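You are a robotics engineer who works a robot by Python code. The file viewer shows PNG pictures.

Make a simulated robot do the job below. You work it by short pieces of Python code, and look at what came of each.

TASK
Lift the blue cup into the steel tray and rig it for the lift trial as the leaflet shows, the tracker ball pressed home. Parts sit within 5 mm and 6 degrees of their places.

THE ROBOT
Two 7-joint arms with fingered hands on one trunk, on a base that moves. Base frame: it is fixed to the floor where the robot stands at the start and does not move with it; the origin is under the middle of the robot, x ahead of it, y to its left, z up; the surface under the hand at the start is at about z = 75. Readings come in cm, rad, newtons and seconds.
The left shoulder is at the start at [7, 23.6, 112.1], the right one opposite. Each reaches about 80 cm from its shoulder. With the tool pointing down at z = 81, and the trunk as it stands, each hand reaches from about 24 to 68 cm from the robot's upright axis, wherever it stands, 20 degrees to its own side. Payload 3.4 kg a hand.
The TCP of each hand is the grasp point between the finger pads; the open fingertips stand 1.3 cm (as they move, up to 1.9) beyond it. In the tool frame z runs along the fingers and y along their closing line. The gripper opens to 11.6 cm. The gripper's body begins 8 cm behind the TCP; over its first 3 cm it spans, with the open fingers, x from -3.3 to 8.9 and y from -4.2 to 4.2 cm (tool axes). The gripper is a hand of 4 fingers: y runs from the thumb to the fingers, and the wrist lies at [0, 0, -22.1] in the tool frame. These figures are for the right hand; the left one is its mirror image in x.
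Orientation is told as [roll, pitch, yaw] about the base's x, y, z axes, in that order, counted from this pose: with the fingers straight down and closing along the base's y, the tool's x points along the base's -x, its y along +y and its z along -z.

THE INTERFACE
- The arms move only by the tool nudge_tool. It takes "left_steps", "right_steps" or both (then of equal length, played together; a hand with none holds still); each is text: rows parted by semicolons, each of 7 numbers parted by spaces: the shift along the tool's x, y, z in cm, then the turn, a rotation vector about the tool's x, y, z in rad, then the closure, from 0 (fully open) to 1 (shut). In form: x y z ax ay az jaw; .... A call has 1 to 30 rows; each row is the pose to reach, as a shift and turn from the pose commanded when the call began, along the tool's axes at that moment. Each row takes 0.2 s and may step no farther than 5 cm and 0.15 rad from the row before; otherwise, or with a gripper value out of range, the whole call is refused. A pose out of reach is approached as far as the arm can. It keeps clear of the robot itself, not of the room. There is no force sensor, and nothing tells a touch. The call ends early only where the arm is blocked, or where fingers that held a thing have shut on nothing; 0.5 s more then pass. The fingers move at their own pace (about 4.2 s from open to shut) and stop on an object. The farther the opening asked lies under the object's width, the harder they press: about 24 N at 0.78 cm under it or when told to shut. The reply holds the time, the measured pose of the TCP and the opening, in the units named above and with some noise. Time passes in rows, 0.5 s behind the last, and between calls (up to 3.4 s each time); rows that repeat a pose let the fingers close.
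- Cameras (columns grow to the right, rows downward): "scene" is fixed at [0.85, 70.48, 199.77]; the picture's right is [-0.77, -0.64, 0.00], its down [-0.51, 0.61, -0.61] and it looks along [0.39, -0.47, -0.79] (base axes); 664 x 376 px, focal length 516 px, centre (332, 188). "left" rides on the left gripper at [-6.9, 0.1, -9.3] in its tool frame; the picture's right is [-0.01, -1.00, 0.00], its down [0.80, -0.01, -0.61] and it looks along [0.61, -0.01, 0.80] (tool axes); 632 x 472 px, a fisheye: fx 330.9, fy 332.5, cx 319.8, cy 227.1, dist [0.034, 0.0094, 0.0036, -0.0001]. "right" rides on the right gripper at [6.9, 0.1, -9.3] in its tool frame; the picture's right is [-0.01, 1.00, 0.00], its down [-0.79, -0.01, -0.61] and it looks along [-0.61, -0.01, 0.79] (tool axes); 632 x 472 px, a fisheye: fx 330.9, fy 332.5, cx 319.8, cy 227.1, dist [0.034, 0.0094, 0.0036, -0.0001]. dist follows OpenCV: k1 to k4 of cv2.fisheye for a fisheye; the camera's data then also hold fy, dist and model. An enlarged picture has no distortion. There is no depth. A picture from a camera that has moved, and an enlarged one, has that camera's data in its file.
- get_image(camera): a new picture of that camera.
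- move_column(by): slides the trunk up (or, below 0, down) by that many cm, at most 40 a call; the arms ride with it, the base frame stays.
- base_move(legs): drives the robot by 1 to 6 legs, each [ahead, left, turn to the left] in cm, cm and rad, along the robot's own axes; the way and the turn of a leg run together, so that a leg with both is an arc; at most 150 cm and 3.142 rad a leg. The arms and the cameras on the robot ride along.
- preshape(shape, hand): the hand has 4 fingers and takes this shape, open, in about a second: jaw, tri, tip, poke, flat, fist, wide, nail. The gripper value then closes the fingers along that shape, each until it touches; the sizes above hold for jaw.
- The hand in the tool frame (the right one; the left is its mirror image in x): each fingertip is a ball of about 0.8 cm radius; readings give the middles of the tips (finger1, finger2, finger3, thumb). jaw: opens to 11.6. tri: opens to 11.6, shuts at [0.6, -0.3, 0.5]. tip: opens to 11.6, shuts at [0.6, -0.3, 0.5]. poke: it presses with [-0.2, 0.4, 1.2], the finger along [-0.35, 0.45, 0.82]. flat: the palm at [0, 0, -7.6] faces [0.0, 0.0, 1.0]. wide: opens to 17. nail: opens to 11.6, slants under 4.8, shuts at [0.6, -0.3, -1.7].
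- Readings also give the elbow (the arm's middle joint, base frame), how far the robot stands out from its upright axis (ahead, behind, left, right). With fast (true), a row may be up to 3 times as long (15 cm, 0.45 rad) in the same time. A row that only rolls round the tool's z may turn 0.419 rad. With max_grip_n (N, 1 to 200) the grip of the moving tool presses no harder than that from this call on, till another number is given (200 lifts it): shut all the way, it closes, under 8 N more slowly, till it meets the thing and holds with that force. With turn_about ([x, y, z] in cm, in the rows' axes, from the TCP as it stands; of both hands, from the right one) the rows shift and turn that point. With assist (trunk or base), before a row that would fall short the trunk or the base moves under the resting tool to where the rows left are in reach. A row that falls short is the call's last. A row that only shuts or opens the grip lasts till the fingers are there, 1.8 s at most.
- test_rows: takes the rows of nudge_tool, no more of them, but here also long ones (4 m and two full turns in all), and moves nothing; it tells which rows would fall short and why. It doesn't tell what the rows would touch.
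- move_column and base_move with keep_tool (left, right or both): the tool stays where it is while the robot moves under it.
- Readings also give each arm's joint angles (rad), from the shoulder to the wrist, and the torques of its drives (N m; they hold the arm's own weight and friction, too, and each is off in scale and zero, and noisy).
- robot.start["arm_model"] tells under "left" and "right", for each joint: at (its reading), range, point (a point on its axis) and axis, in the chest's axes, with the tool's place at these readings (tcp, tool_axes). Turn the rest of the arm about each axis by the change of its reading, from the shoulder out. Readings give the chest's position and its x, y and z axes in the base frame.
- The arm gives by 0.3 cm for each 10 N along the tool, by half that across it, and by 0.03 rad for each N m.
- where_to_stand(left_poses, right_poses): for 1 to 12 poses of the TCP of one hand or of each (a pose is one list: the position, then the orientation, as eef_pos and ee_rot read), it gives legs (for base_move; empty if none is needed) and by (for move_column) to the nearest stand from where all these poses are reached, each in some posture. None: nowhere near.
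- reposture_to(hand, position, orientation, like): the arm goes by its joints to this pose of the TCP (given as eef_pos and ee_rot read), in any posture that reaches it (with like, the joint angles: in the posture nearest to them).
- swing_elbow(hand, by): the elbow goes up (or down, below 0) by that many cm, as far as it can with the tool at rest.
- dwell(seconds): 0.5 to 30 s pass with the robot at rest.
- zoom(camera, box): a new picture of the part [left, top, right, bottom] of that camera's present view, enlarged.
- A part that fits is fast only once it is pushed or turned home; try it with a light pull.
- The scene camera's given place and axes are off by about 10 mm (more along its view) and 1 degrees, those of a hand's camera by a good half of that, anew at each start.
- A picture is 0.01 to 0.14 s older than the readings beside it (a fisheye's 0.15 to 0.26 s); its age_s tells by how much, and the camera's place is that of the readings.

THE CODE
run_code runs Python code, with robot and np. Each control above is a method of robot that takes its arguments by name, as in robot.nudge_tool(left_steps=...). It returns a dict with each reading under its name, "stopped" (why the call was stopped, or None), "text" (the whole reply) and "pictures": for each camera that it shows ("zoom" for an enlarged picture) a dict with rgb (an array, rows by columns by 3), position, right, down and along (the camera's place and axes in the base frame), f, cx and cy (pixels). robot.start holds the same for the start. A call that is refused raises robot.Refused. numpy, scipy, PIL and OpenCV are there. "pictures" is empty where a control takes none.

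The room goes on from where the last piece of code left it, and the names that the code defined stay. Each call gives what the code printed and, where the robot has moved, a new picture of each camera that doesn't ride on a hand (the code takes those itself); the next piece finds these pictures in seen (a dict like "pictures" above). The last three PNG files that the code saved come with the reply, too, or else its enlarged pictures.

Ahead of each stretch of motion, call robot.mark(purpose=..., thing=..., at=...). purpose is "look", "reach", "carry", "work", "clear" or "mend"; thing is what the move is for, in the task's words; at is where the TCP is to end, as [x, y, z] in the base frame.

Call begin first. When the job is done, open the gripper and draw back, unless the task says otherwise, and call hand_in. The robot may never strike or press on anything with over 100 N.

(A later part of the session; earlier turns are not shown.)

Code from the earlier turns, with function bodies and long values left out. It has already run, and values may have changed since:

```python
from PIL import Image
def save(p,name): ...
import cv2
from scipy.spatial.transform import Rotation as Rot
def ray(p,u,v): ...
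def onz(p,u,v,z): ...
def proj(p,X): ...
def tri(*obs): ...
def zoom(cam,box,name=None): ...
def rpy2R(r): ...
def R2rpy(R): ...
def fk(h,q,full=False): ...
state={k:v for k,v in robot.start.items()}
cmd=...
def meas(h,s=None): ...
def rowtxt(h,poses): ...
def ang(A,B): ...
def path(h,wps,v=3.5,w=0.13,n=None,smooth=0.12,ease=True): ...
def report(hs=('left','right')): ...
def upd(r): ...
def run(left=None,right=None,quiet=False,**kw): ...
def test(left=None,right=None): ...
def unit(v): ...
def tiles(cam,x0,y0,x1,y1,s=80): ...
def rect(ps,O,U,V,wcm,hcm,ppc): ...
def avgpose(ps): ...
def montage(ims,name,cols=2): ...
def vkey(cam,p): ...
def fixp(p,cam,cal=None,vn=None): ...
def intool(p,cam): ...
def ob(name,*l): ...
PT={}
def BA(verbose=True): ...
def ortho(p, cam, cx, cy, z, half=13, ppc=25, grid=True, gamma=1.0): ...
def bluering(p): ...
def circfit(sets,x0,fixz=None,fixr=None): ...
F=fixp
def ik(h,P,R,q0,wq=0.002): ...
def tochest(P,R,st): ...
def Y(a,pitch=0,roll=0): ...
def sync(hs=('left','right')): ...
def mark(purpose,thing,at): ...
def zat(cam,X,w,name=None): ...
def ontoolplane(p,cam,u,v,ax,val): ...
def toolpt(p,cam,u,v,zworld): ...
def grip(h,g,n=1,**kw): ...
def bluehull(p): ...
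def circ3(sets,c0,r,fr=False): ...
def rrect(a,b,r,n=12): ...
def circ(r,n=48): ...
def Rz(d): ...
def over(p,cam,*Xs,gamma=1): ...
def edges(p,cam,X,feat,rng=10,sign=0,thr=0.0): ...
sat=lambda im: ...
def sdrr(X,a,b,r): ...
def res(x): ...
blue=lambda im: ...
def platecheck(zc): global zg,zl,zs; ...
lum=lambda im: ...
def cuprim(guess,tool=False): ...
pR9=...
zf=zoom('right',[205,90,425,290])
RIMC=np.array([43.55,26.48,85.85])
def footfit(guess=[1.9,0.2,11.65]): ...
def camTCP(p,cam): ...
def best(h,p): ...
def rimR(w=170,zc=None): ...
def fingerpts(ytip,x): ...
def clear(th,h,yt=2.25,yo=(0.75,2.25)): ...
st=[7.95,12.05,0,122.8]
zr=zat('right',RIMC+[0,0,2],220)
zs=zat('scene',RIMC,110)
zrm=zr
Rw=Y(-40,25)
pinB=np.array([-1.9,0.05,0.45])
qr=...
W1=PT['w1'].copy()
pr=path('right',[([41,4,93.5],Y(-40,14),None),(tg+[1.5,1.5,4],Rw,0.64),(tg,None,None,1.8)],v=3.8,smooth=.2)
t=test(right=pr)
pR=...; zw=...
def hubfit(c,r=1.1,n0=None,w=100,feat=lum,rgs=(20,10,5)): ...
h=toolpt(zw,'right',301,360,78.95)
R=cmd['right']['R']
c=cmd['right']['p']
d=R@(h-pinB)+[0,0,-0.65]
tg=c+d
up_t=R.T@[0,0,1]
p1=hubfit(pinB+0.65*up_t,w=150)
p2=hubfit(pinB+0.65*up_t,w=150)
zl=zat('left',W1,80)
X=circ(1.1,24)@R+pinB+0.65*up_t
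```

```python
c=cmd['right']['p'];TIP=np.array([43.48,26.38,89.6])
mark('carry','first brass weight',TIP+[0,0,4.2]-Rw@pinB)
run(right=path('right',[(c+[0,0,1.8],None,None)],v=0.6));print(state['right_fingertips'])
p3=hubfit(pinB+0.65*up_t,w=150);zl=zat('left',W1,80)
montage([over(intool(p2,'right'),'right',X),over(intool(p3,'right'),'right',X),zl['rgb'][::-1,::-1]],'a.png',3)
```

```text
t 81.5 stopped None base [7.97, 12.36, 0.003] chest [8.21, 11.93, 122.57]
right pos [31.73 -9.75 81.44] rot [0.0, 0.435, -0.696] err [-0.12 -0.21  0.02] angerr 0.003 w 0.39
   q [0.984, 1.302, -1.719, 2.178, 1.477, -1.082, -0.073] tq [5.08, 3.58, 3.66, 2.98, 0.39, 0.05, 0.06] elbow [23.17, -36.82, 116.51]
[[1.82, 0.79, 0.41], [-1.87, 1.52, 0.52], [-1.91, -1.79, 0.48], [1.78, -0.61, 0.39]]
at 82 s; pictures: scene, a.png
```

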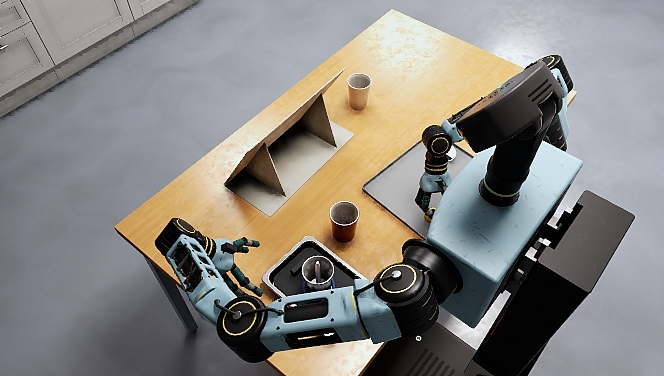

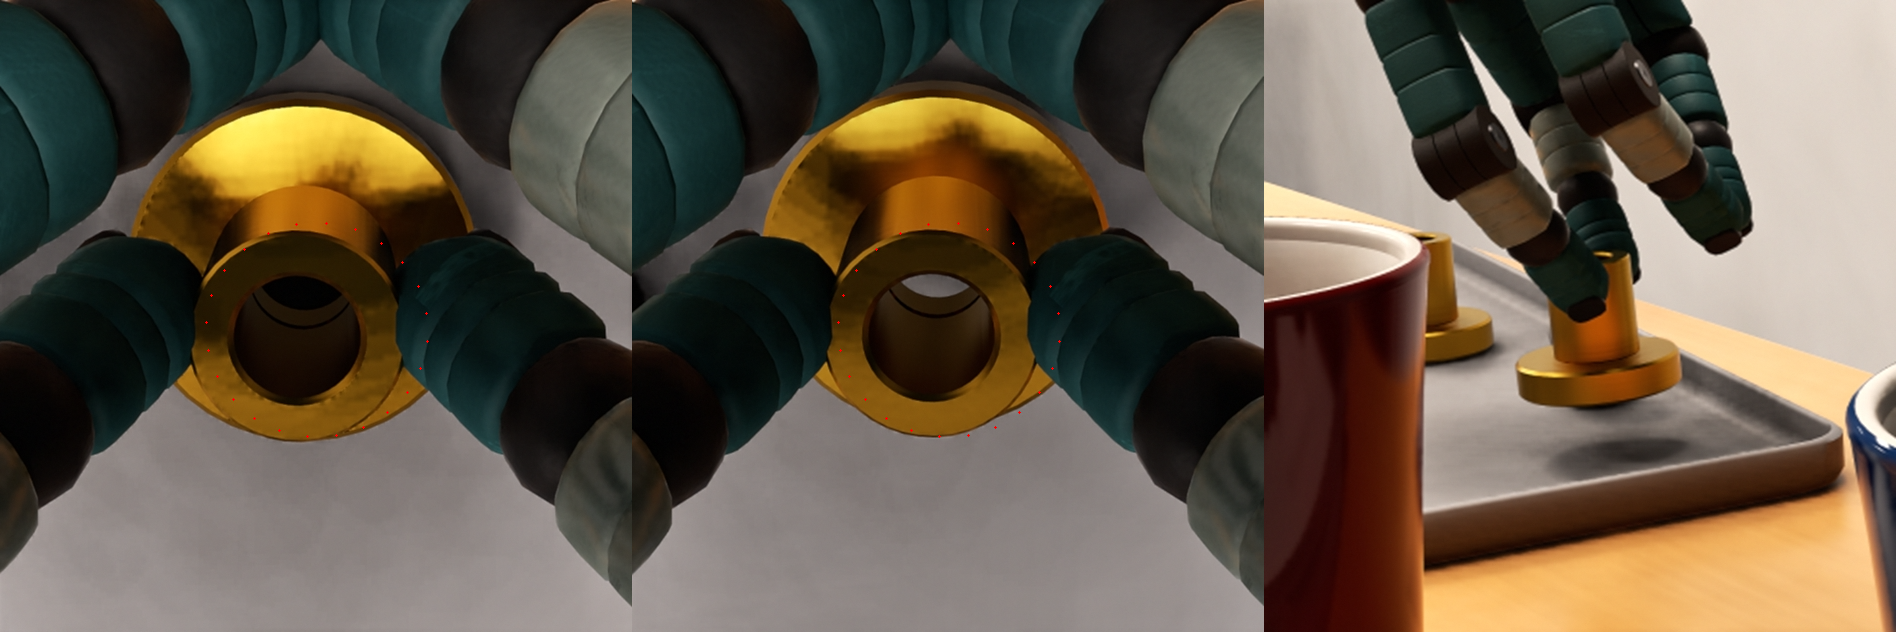

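```python
eR=np.array([-0.22,-0.15,-0.1]);ht=pinB+0.6*up_t+[0,-0.18,0]
c=cmd['right']['p'];tg=TIP+[0,0,4.6]-Rw@ht-eR
pr=path('right',[(c+[3,2,7],None,None,2),([39,6,95.5],None,None),(tg+[0,-1,1.5],None,None),(tg,None,None,1)],v=3,smooth=.18)
print(len(pr));t=test(right=pr)
def viewW():
    global zl,zr,zs
    zl=zat('left',TIP+[0,0,2],125);zr=hubfit(ht,w=150);zs=zat('scene',TIP+[0,0,1],110)
if 'every row' in t['text']:
    mark('carry','first brass weight',tg);run(right=pr);viewW()
    montage([zl,zr,zs],'a.png',3)
```

```text
20
every row is in reach
right fingertips at the last pose, as now bent (base frame): [[41.4, 29.2, 95.3], [44.5, 27.6, 93.6], [42.4, 25.1, 93.6], [40.6, 28.2, 95.2]]
t 87.1 stopped None base [7.97, 12.36, 0.003] chest [8.42, 12.3, 122.39]
right pos [42.18 27.39 94.98] rot [0.0, 0.435, -0.696] err [-0.43 -0.22  0.07] angerr 0.003 w 0.57
   q [1.33, -0.014, -1.538, 1.405, 1.705, -1.347, 0.497] tq [10.66, -1.38, 6.39, 1.06, 0.49, 0.16, 0.03] elbow [41.32, -8.18, 115.98]
at 87 s; pictures: scene, a.png
```

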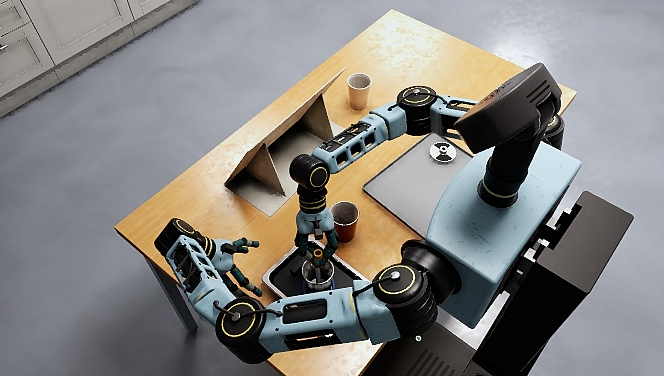

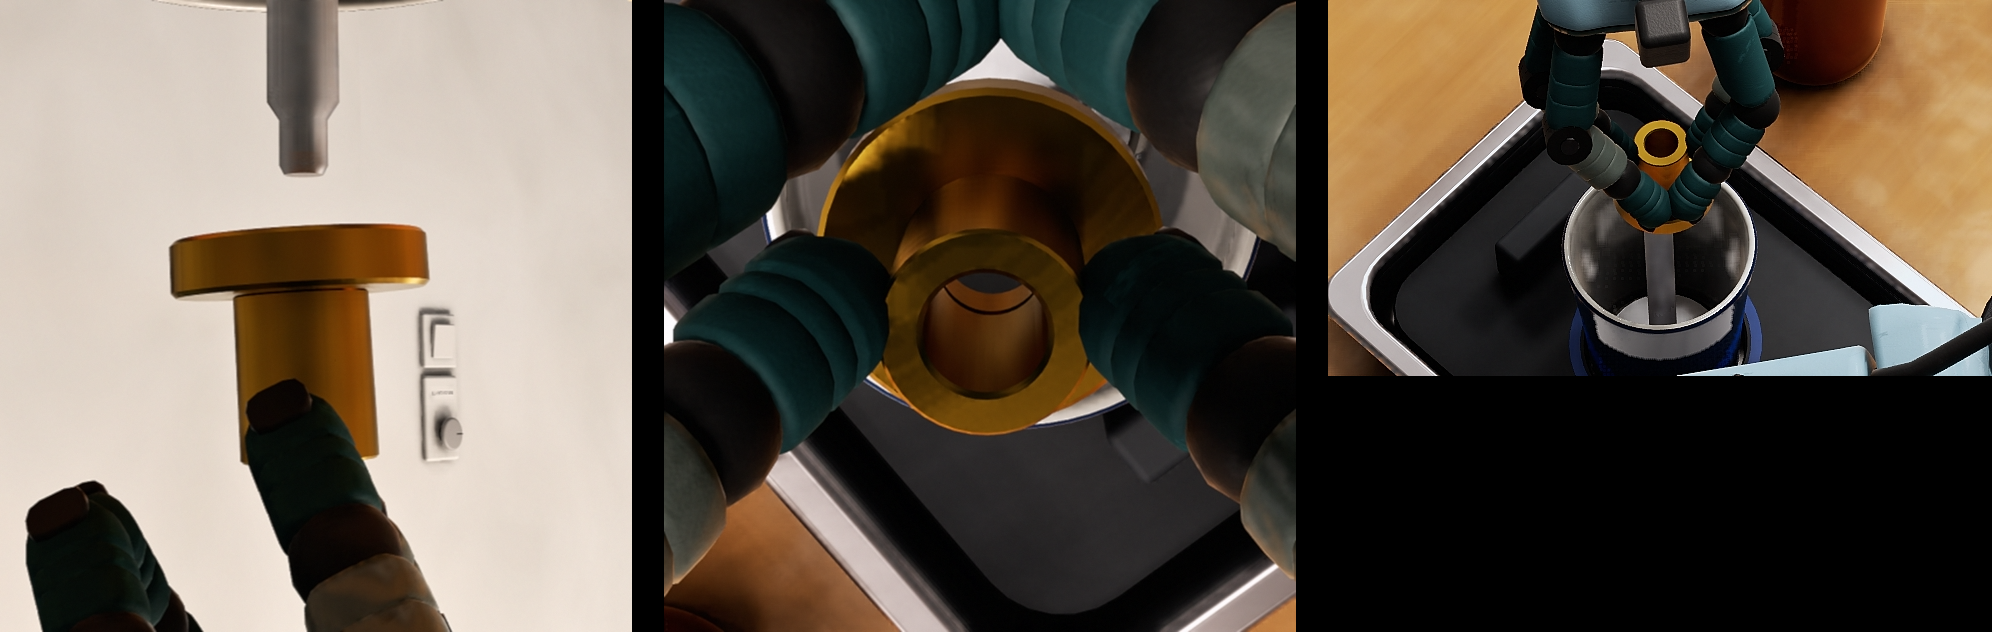

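```python
eLat=unit(np.cross([0,0,1],np.r_[(TIP-F(zl,'left')['position'])[:2],0]));eDep=np.cross(eLat,[0,0,1]);print(eLat,eDep)
TIPS=np.array([43.51,26.51,89.58])
def side(p,u,v,dep=0):
    o,d=ray(F(p,'left'),u,v);X=o+d*(((TIPS-o)@eDep+dep)/(d@eDep));return np.array([(X-TIPS)@eLat,X[2]])
print('tip',side(zl,303.5,174.5),'rod',side(zl,302.5,20),'flange bot',side(zl,298,238),'flange top',side(zl,300.5,289),'hub low',side(zl,301.5,297),'hub top',side(zl,310,460))
top=tri((F(zl,'left'),310,460),(F(zs,'scene'),333,142.5));print(top,(top[0]-TIPS)@np.c_[eLat,eDep])
a=toolpt(zr,'right',323,332,top[0][2]);b=toolpt(zr,'right',325.5,250,top[0][2]-2.6);R=meas('right')[1]
print(a,b,np.degrees(unit(R@(a-b))@np.c_[eLat,eDep]))
print('by right hand',onz(F(zr,'right'),323,332,top[0][2]),meas('right')[0]+R@a,'tip',onz(F(zrm,'right'),308.5,397,89.58))
def crop(p,u,v,w=70,k=6): return cv2.resize(p['rgb'][max(0,v-w):v+w,u-w:u+w],None,fx=k,fy=k,interpolation=cv2.INTER_CUBIC)
Image.fromarray(crop(zs,333,190,90,5)).save('a.png')
```

```text
[ 0.76 -0.65  0.  ] [-0.65 -0.76  0.  ]
tip [-0.05 89.64] rod [-0.04 87.07] flange bot [-0.14 90.66] flange top [-0.11 91.47] hub low [-0.09 91.59] hub top [ 0.02 94.09]
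(array([43.37, 26.27, 94.12]), [0.04, 0.04]) [0.05 0.28]
[-1.84 -0.11  0.09] [-2.71 -0.14  2.56] [ 5.55 -0.81]
by right hand [43.33 26.18 94.12] [43.36 26.26 94.12] tip [43.6  26.25 89.58]
at 87 s; pictures: a.png
```

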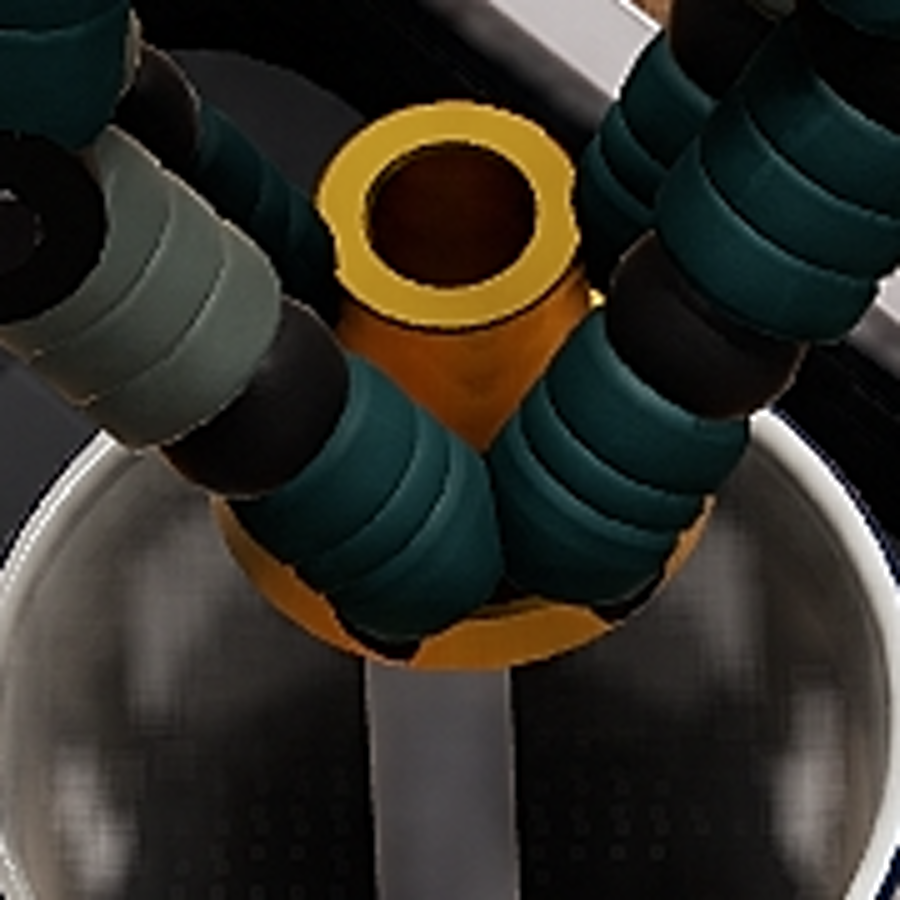

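```python
def corrected(pt_tool,off,tilt):
    """pose that moves pt by -off (lat,dep) and removes tilt (lat,dep in deg)"""
    c=cmd['right'];ax=unit(np.array([0,0,1.])+np.radians(tilt[0])*eLat+np.radians(tilt[1])*eDep)
    Rn=Rot.from_rotvec(np.cross(ax,[0,0,1])).as_matrix()@c['R']
    return c['p']+c['R']@pt_tool-off[0]*eLat-off[1]*eDep-Rn@pt_tool,Rn
ht=a.copy();Pn,Rn=corrected(ht,(0.07,0.27),(2.7,-0.5))
mark('carry','first brass weight',Pn-[0,0,1.7])
run(right=path('right',[(Pn-[0,0,0.6],Rn,None),(Pn-[0,0,1.7],None,None)],v=0.35));viewW()
montage([zl,zr,crop(zs,333,200,90,3.5)],'a.png',3)
```

```text
t 88.8 stopped None base [7.97, 12.36, 0.003] chest [8.42, 12.31, 122.39]
right pos [42.45 27.78 93.17] rot [0.003, 0.39, -0.694] err [-0.25 -0.1   0.04] angerr 0.006 w 0.63
   q [1.319, -0.045, -1.573, 1.374, 1.66, -1.33, 0.501] tq [10.55, -1.31, 6.33, 1.07, 0.32, 0.27, 0.0] elbow [41.3, -7.49, 115.73]
at 89 s; pictures: scene, a.png
```

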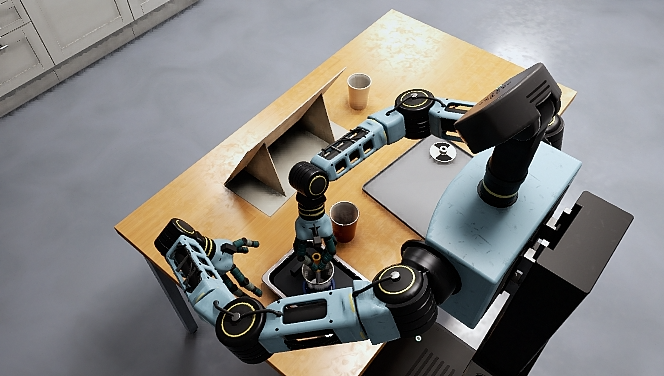

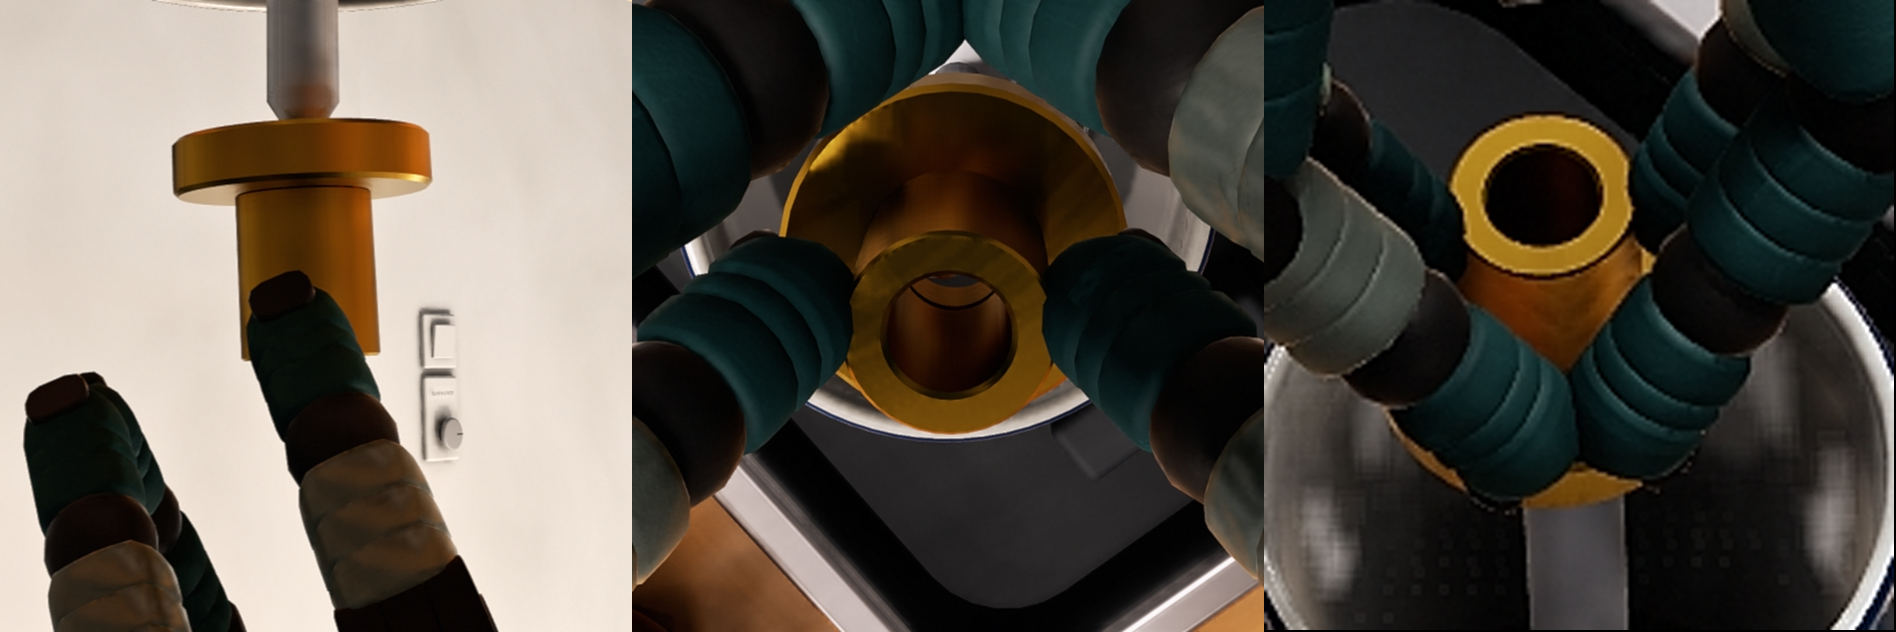

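```python
print('flange bot',side(zl,301,139),'hub top',side(zl,310.5,356))
top=tri((F(zl,'left'),310.5,356),(F(zs,'scene'),321.8,165.7));o=(top[0]-TIPS)@np.c_[eLat,eDep];print(top,o)
Pn,Rn=corrected(ht,(0.07,np.clip(o[1],-.15,.15)),(0,0))
mark('carry','first brass weight',Pn-[0,0,4.6])
run(right=path('right',[(Pn-[0,0,0.5],Rn,None),(Pn-[0,0,4.6],None,None)],v=0.5));viewW()
zl=zat('left',TIP-[0,0,1.5],170)
montage([zl['rgb'][::-1,::-1],zr,crop(zs,333,220,120,2.6)],'a.png',3)
```

```text
flange bot [-0.09 89.06] hub top [ 0.04 92.51]
(array([43.68, 26.65, 92.51]), [0.01, 0.01]) [ 0.04 -0.22]
t 91.6 stopped None base [7.97, 12.36, 0.003] chest [8.41, 12.32, 122.37]
right pos [42.29 27.44 88.32] rot [0.005, 0.392, -0.697] err [-0.26 -0.38 -0.21] angerr 0.005 w 0.63
   q [1.251, -0.054, -1.642, 1.321, 1.62, -1.253, 0.452] tq [10.42, -1.81, 6.15, 1.88, 0.32, 0.21, 0.06] elbow [40.82, -7.35, 113.45]
at 92 s; pictures: scene, a.png
```

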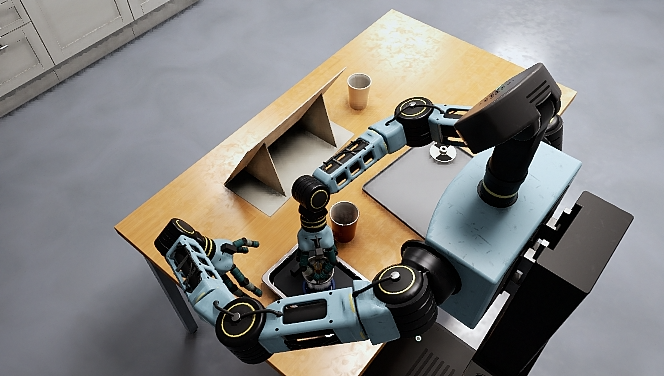

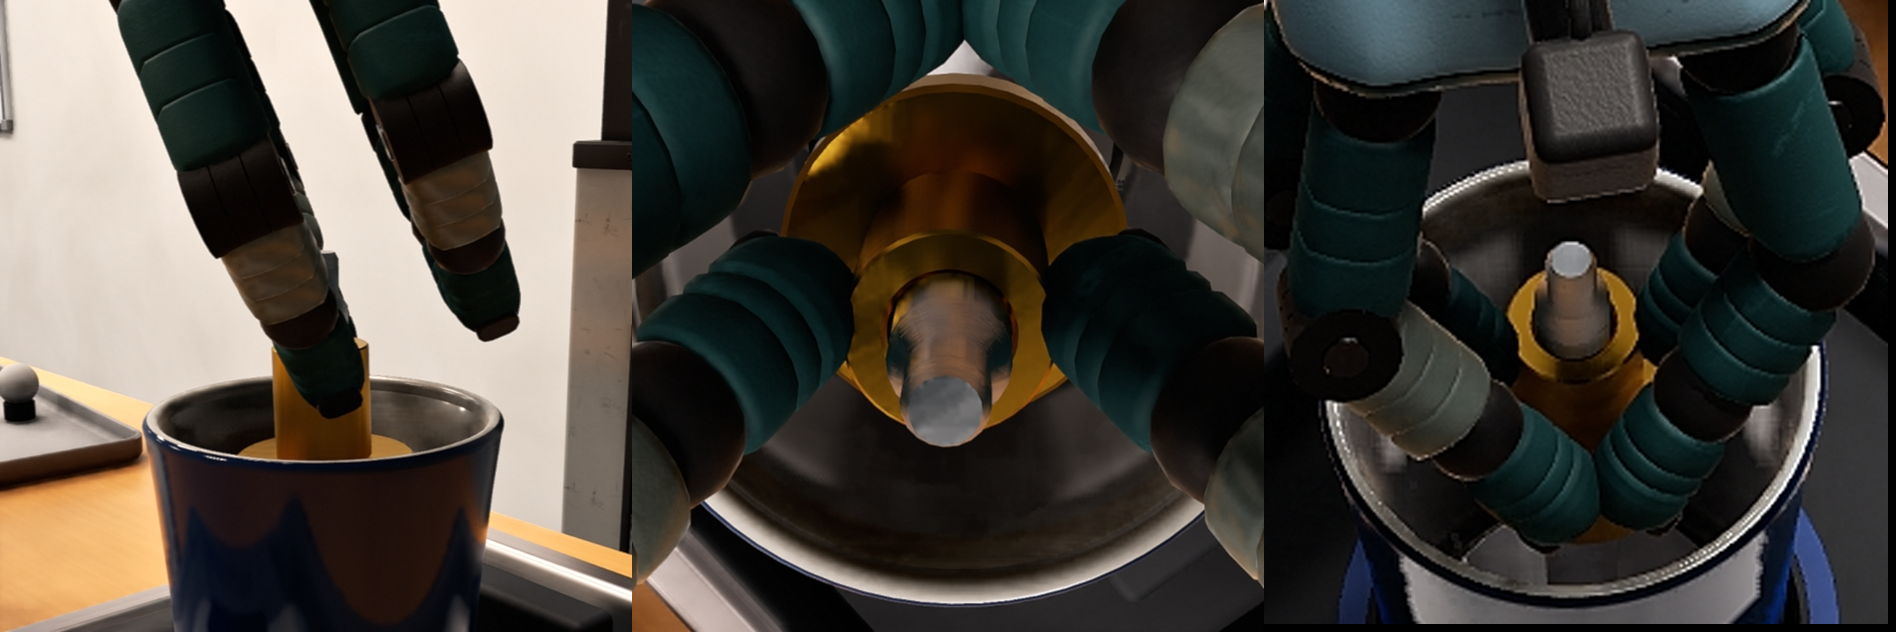

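```python
c=cmd['right']['p'];tg=c+[0.03,0.05,-1.4]
mark('carry','first brass weight',tg)
run(right=path('right',[(tg,None,None)],v=0.5))
zl0=zat('left',TIP-[0,0,1.5],170);W_REL=(tg.copy(),cmd['right']['R'].copy())
mark('clear','first brass weight',tg+[0,0,7])
grip('right',0.735,2);print(state['right_fingertips'])
zr=hubfit(ht,w=260);zl=zat('left',TIP-[0,0,1.5],170)
montage([zl0['rgb'][::-1,::-1],zl['rgb'][::-1,::-1],zr],'a.png',3)
```

```text
t 92.8 stopped None base [7.97, 12.36, 0.003] chest [8.41, 12.32, 122.37]
right pos [42.37 27.77 87.09] rot [0.005, 0.389, -0.695] err [-0.21 -0.1  -0.04] angerr 0.004 w 0.64
   q [1.227, -0.066, -1.655, 1.288, 1.607, -1.237, 0.433] tq [10.64, -2.08, 6.06, 1.77, 0.32, 0.26, 0.05] elbow [40.32, -6.71, 113.1]
t 94.0 stopped None base [7.97, 12.36, 0.003] chest [8.4, 12.31, 122.37]
right pos [42.36 27.77 87.13] rot [0.004, 0.39, -0.696] err [-0.22 -0.1  -0.  ] angerr 0.005 w 3.22
   q [1.227, -0.066, -1.653, 1.29, 1.606, -1.237, 0.435] tq [10.14, -1.96, 5.65, 1.54, 0.28, 0.11, 0.02] elbow [40.32, -6.71, 113.1]
[[1.93, 2.38, 0.44], [-1.85, 2.3, 0.53], [-1.87, -2.43, 0.36], [1.8, -2.4, 0.52]]
at 94 s; pictures: scene, a.png
```

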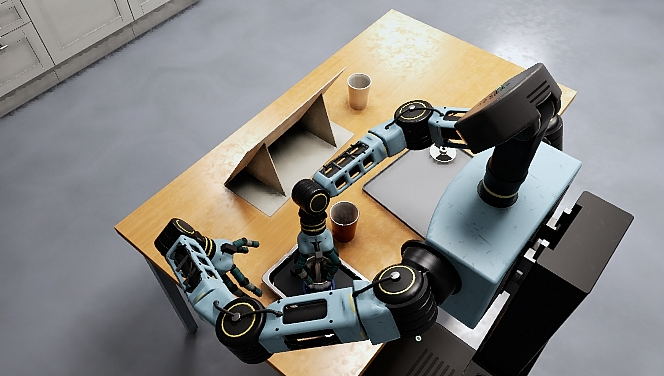

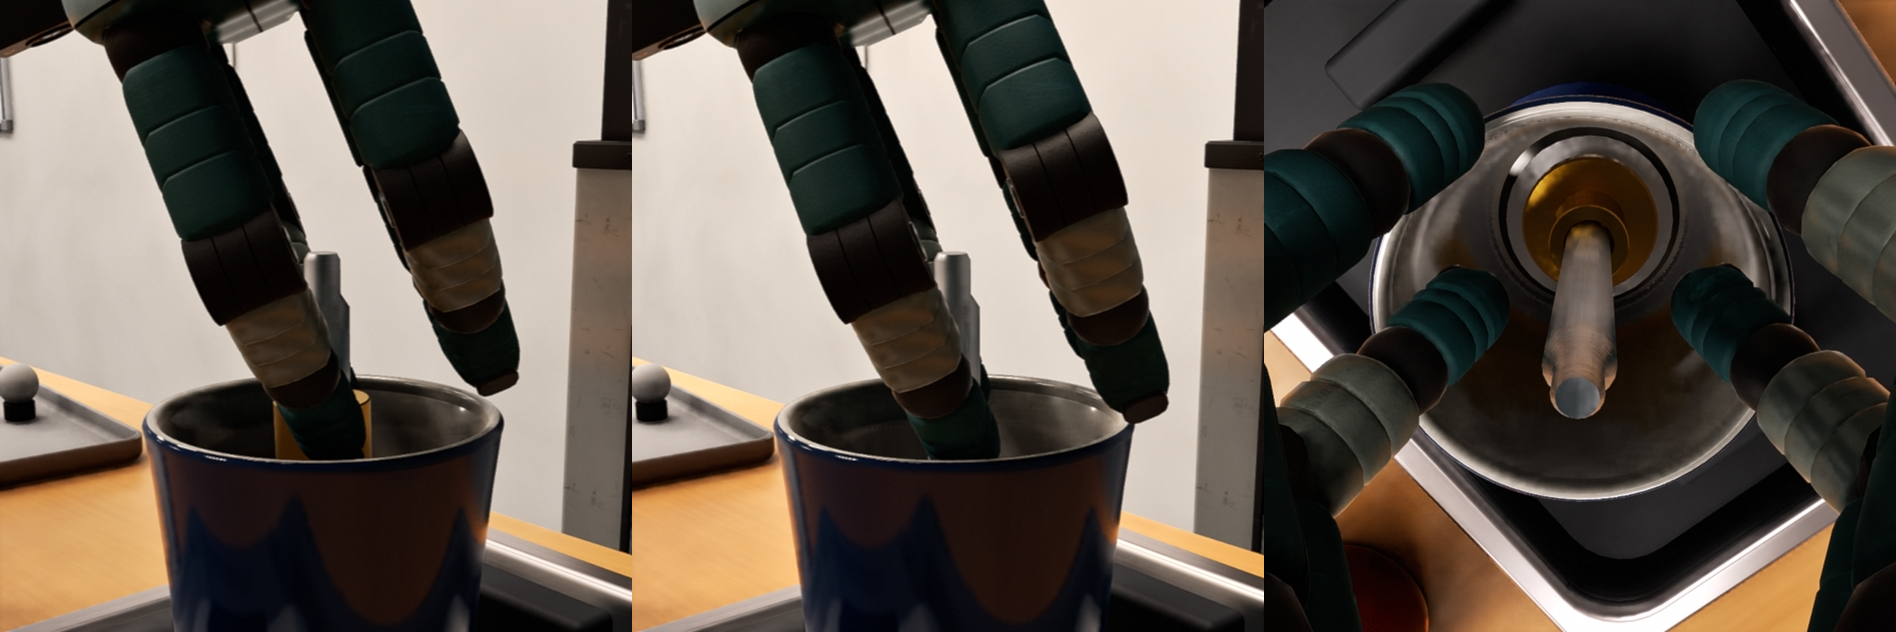

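```python
c=cmd['right']['p'];W2=PT['w2'].copy();tg=W2+[0.1,0.1,3.0]-Rw@pinB
pr=path('right',[(c+[0.3,-0.3,8.5],None,None,2),([41,4,94],Rw,None),(tg+[1.5,2.5,4],Rw,0.67),(tg,None,None,1.8)],v=4,smooth=.13)
print(len(pr));t=test(right=pr)
if 'every row' in t['text']:
    mark('reach','second brass weight',tg);run(right=pr);print(state['right_fingertips'])
    pR=robot.get_image(camera='right')['pictures']['right'];zw=zat('right',W2-[0,0,1],100);zbl=zat('right',PT['ball'],80)
    montage([pR,over(zw,'right',circ(1.1,24)+W2,circ(2.1)+W2-[0,0,2.6]),zbl],'a.png',3)
    zl=zat('left',TIP+[0,0,2],125);zs=zat('scene',TIP+[0,0,1],110);zlb=zat('left',PT['ball'],80)
    montage([zl,crop(zs,333,240,90,3.5),zlb],'b.png',3)
```

```text
21
every row is in reach
right fingertips at the last pose, as now bent (base frame): [[30.7, -21.0, 83.6], [33.3, -23.3, 82.0], [30.3, -27.0, 82.0], [27.7, -24.8, 83.5]]
t 99.4 stopped None base [7.96, 12.36, 0.003] chest [8.23, 12.02, 122.38]
right pos [ 30.62 -24.03  83.13] rot [-0.005, 0.434, -0.7] err [-0.16 -0.11 -0.05] angerr 0.005 w 3.8
   q [1.028, 1.656, -1.721, 2.053, 1.691, -1.155, -0.597] tq [3.49, 4.0, 3.95, 1.27, 0.25, -0.19, 0.07] elbow [15.15, -39.14, 121.75]
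[[1.91, 2.7, 0.47], [-1.83, 2.72, 0.45], [-1.94, -2.73, 0.37], [1.89, -2.66, 0.52]]
at 99 s; pictures: scene, a.png, b.png
```

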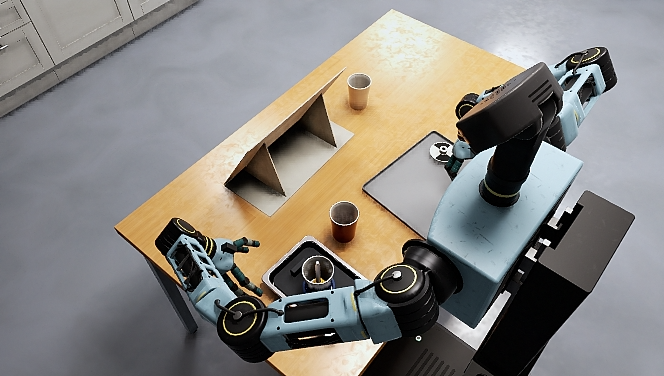

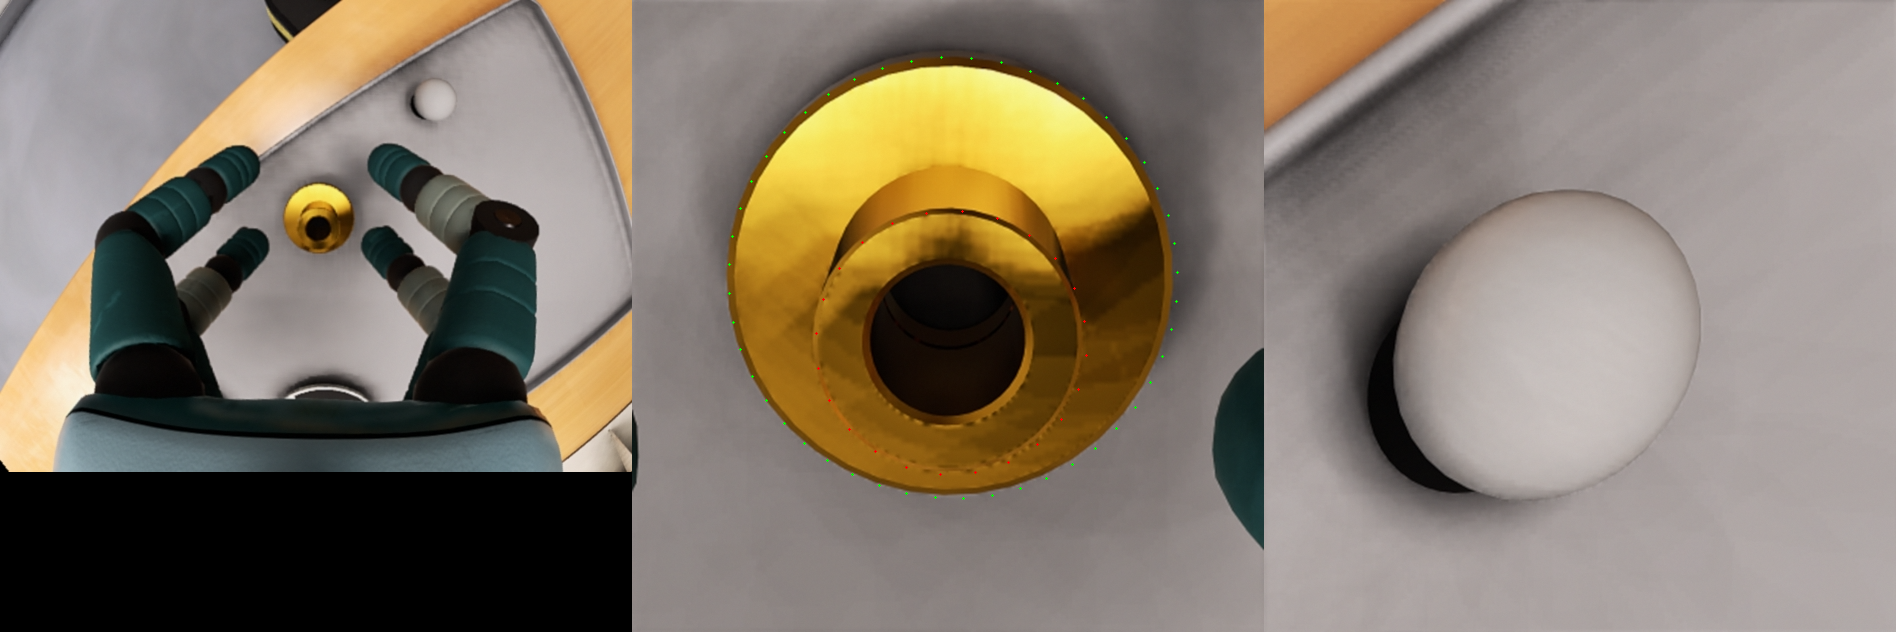

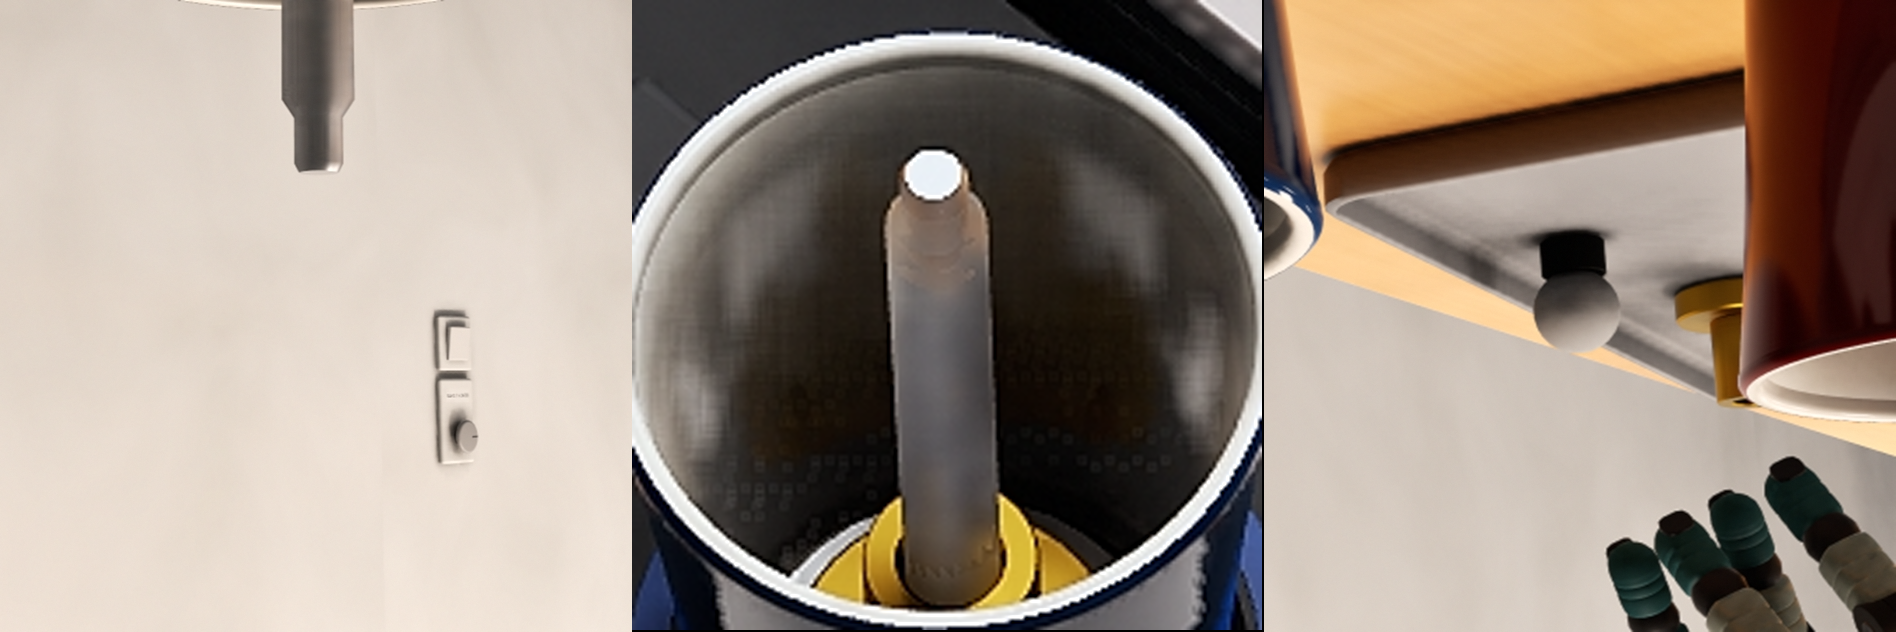

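```python
ob('ball',('right',zbl,282,346,3),('left',zlb,313,311,2));ob('w2',('right',zw,316,341,3))
t_=tri((F(zl,'left'),319,171),(F(zs,'scene'),243+301.5/3.5-.36,150+174/3.5-.36));print(t_);TIPS=t_[0]
h=toolpt(zw,'right',316,341,78.95);print(h)
R=cmd['right']['R'];c=cmd['right']['p']
d=R@(h-pinB)+[0,0,-0.7];tg=c+d;print(d)
mark('reach','second brass weight',tg)
run(right=path('right',[(c+d*[1,1,0.45],None,0.68),(tg,None,None)],v=1.2,smooth=.3),quiet=True)
grip('right',1.0,2,max_grip_n=14);print(state['right_fingertips'])
p2=hubfit(pinB+0.65*up_t,w=150)
c=cmd['right']['p'];hov=W_REL[0]+[0,0,7.7]
mark('carry','second brass weight',hov)
run(right=path('right',[(c+[0,0,2.5],None,None)],v=0.8));print(state['right_fingertips'])
p3=hubfit(pinB+0.65*up_t,w=150)
gold=lambda p:((p['rgb'][...,0].astype(int)-p['rgb'][...,2])>25)&(p['rgb'][...,2]<0.4*p['rgb'][...,0])
tp=np.array(state['right_fingertips']);print(gold(p2).sum(),gold(p3).sum())
ims=[p2,p3]
if tp[1,1]-tp[2,1]>3.0 and gold(p3).sum()>0.85*gold(p2).sum():
    pr=path('right',[(c+[3,3,8],None,None,2.2),([39,6,95.5],W_REL[1],None),(hov+[0,-1,1.5],None,None),(hov,None,None,1)],v=3.2,smooth=.18)
    t=test(right=pr)
    if 'every row' in t['text']:
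        run(right=pr);viewW();montage([zl,zr,crop(zs,333,190,90,3.5)],'b.png',3)
montage(ims,'a.png')
```

```text
(array([43.62, 26.41, 89.55]), [0.0, 0.0])
[-3.07  0.16  3.18]
[-0.01  0.14 -3.67]
t 103.2 stopped None base [7.97, 12.36, 0.003] chest [8.23, 12.01, 122.38]
right pos [ 30.7  -23.9   79.46] rot [-0.002, 0.435, -0.7] err [-0.07 -0.12 -0.05] angerr 0.002 w 0.31
   q [0.972, 1.567, -1.759, 1.96, 1.676, -1.063, -0.616] tq [3.39, 4.62, 3.65, 0.75, 0.3, -0.16, -0.01] elbow [17.32, -38.85, 120.63]
[[1.96, 0.65, 0.56], [-1.92, 1.6, 0.49], [-1.89, -1.72, 0.32], [1.73, -0.5, 0.53]]
t 104.5 stopped None base [7.97, 12.36, 0.003] chest [8.24, 12.0, 122.38]
right pos [ 30.67 -23.86  81.9 ] rot [-0.002, 0.437, -0.7] err [-0.1  -0.08 -0.11] angerr 0.002 w 0.38
   q [0.995, 1.623, -1.719, 2.021, 1.684, -1.122, -0.6] tq [4.16, 4.61, 4.31, 0.82, 0.4, -0.32, -0.07] elbow [15.87, -39.14, 121.31]
[[1.94, 0.68, 0.35], [-1.86, 1.6, 0.43], [-1.89, -1.72, 0.32], [1.81, -0.59, 0.49]]
63977 75000
every row is in reach
right fingertips at the last pose, as now bent (base frame): [[41.3, 29.5, 95.1], [44.6, 27.9, 93.7], [42.5, 25.4, 93.7], [40.5, 28.5, 95.0]]
t 110.2 stopped None base [7.97, 12.36, 0.003] chest [8.4, 12.26, 122.52]
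right pos [42.21 27.6  94.81] rot [0.005, 0.389, -0.692] err [-0.37 -0.27 -0.02] angerr 0.006 w 0.61
   q [1.349, -0.035, -1.557, 1.408, 1.677, -1.346, 0.524] tq [11.46, -0.99, 7.02, 1.49, 0.41, 0.17, 0.02] elbow [41.69, -7.91, 116.74]
at 110 s; pictures: scene, b.png, a.png
```

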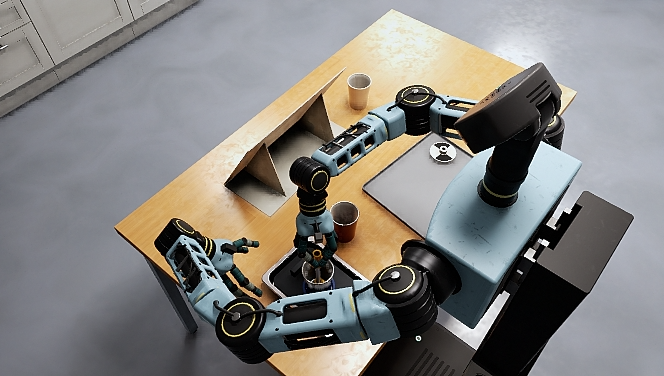

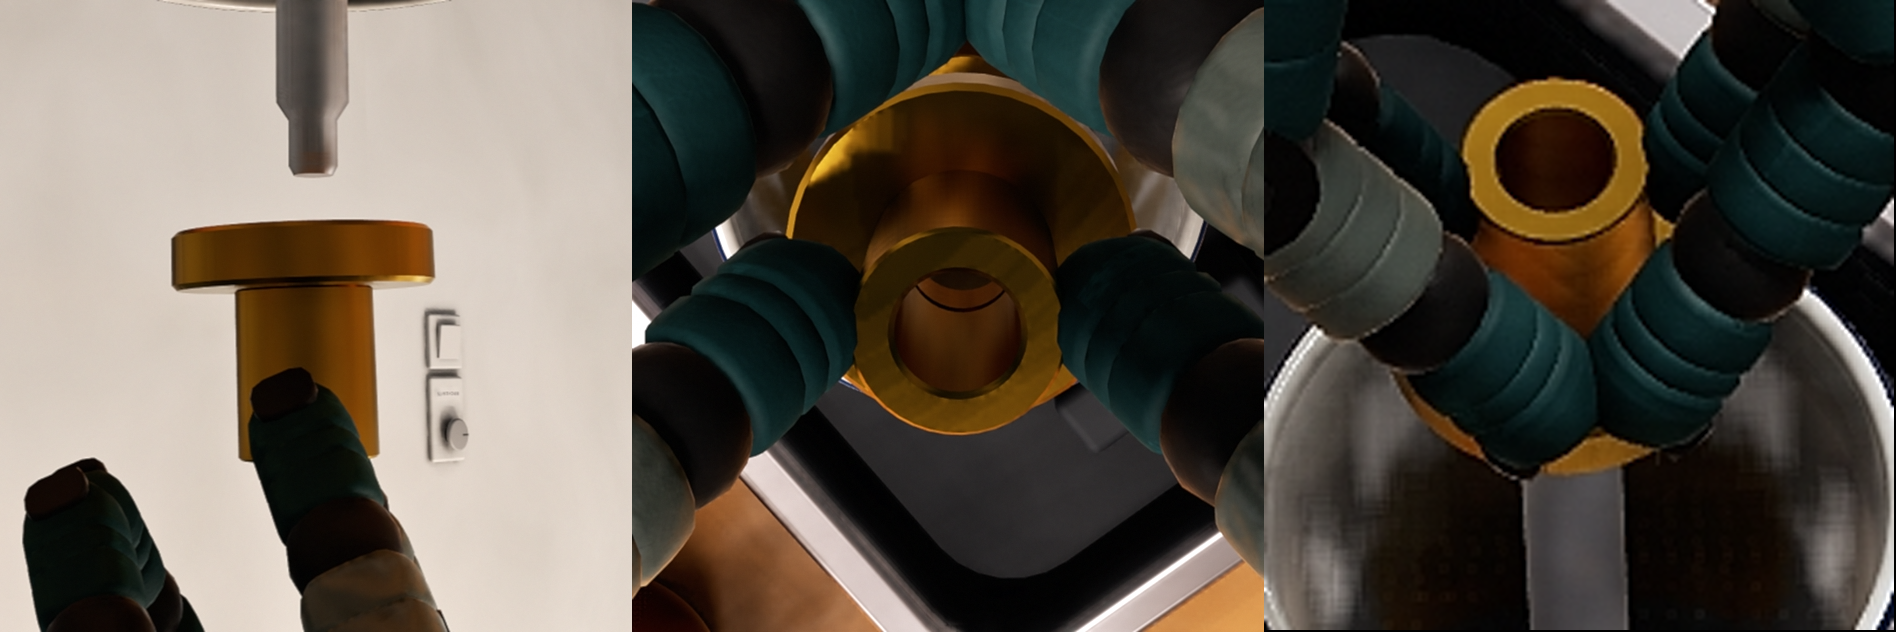

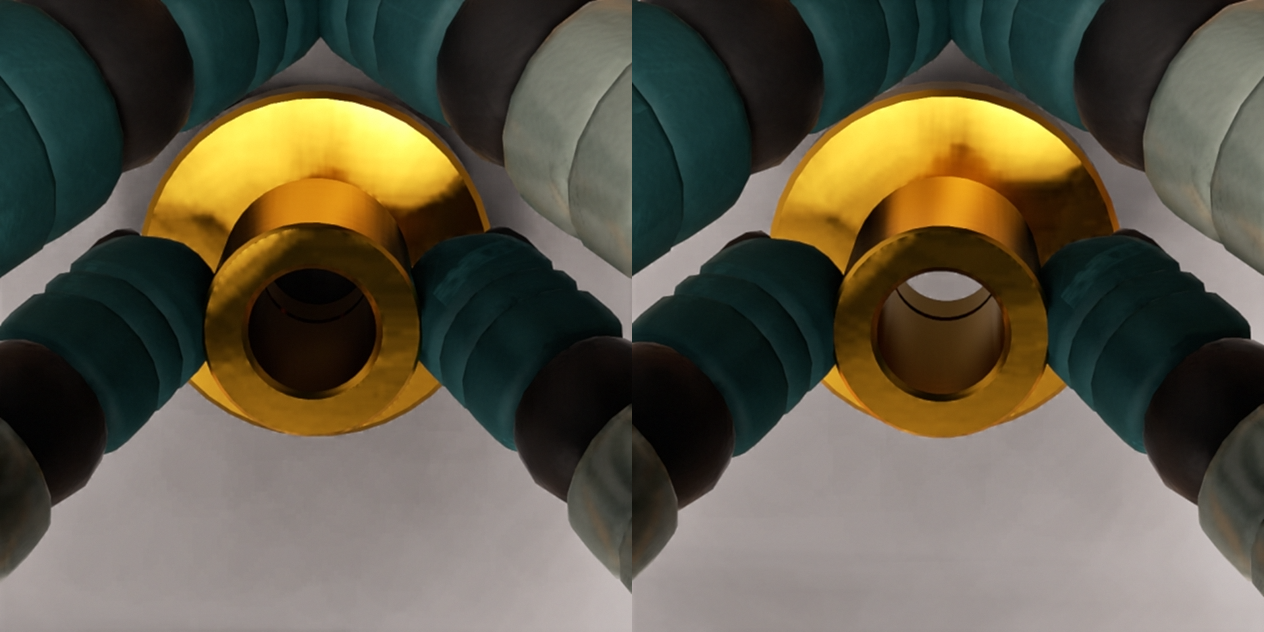

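```python
t0=side(zl,313,175);print('tip',t0,'flange bot',side(zl,302.5,233),'hub top',side(zl,309.5,458))
top=tri((F(zl,'left'),309.5,458),(F(zs,'scene'),325.8,145.4));o=(top[0]-TIPS)@np.c_[eLat,eDep];print(top,o)
Pn,Rn=corrected(ht,(-0.12,np.clip(o[1]-0.13,-.2,.2)),(0,-0.4))
mark('carry','second brass weight',Pn-[0,0,1.6])
run(right=path('right',[(Pn-[0,0,0.6],Rn,None),(Pn-[0,0,1.6],None,None)],v=0.35));viewW()
montage([zl,zr,crop(zs,333,200,90,3.5)],'a.png',3)
```

```text
tip [-0.09 89.63] flange bot [-0.27 90.56] hub top [-0.19 94.03]
(array([43.52, 26.53, 94.05]), [0.04, 0.04]) [-0.15 -0.03]
t 111.9 stopped None base [7.97, 12.36, 0.003] chest [8.4, 12.27, 122.52]
right pos [42.38 27.41 93.21] rot [0.012, 0.388, -0.689] err [-0.18 -0.25 -0.02] angerr 0.006 w 0.58
   q [1.321, -0.028, -1.576, 1.401, 1.653, -1.321, 0.508] tq [10.77, -2.1, 6.56, 1.61, 0.29, 0.24, 0.04] elbow [41.16, -8.06, 115.52]
at 112 s; pictures: scene, a.png
```

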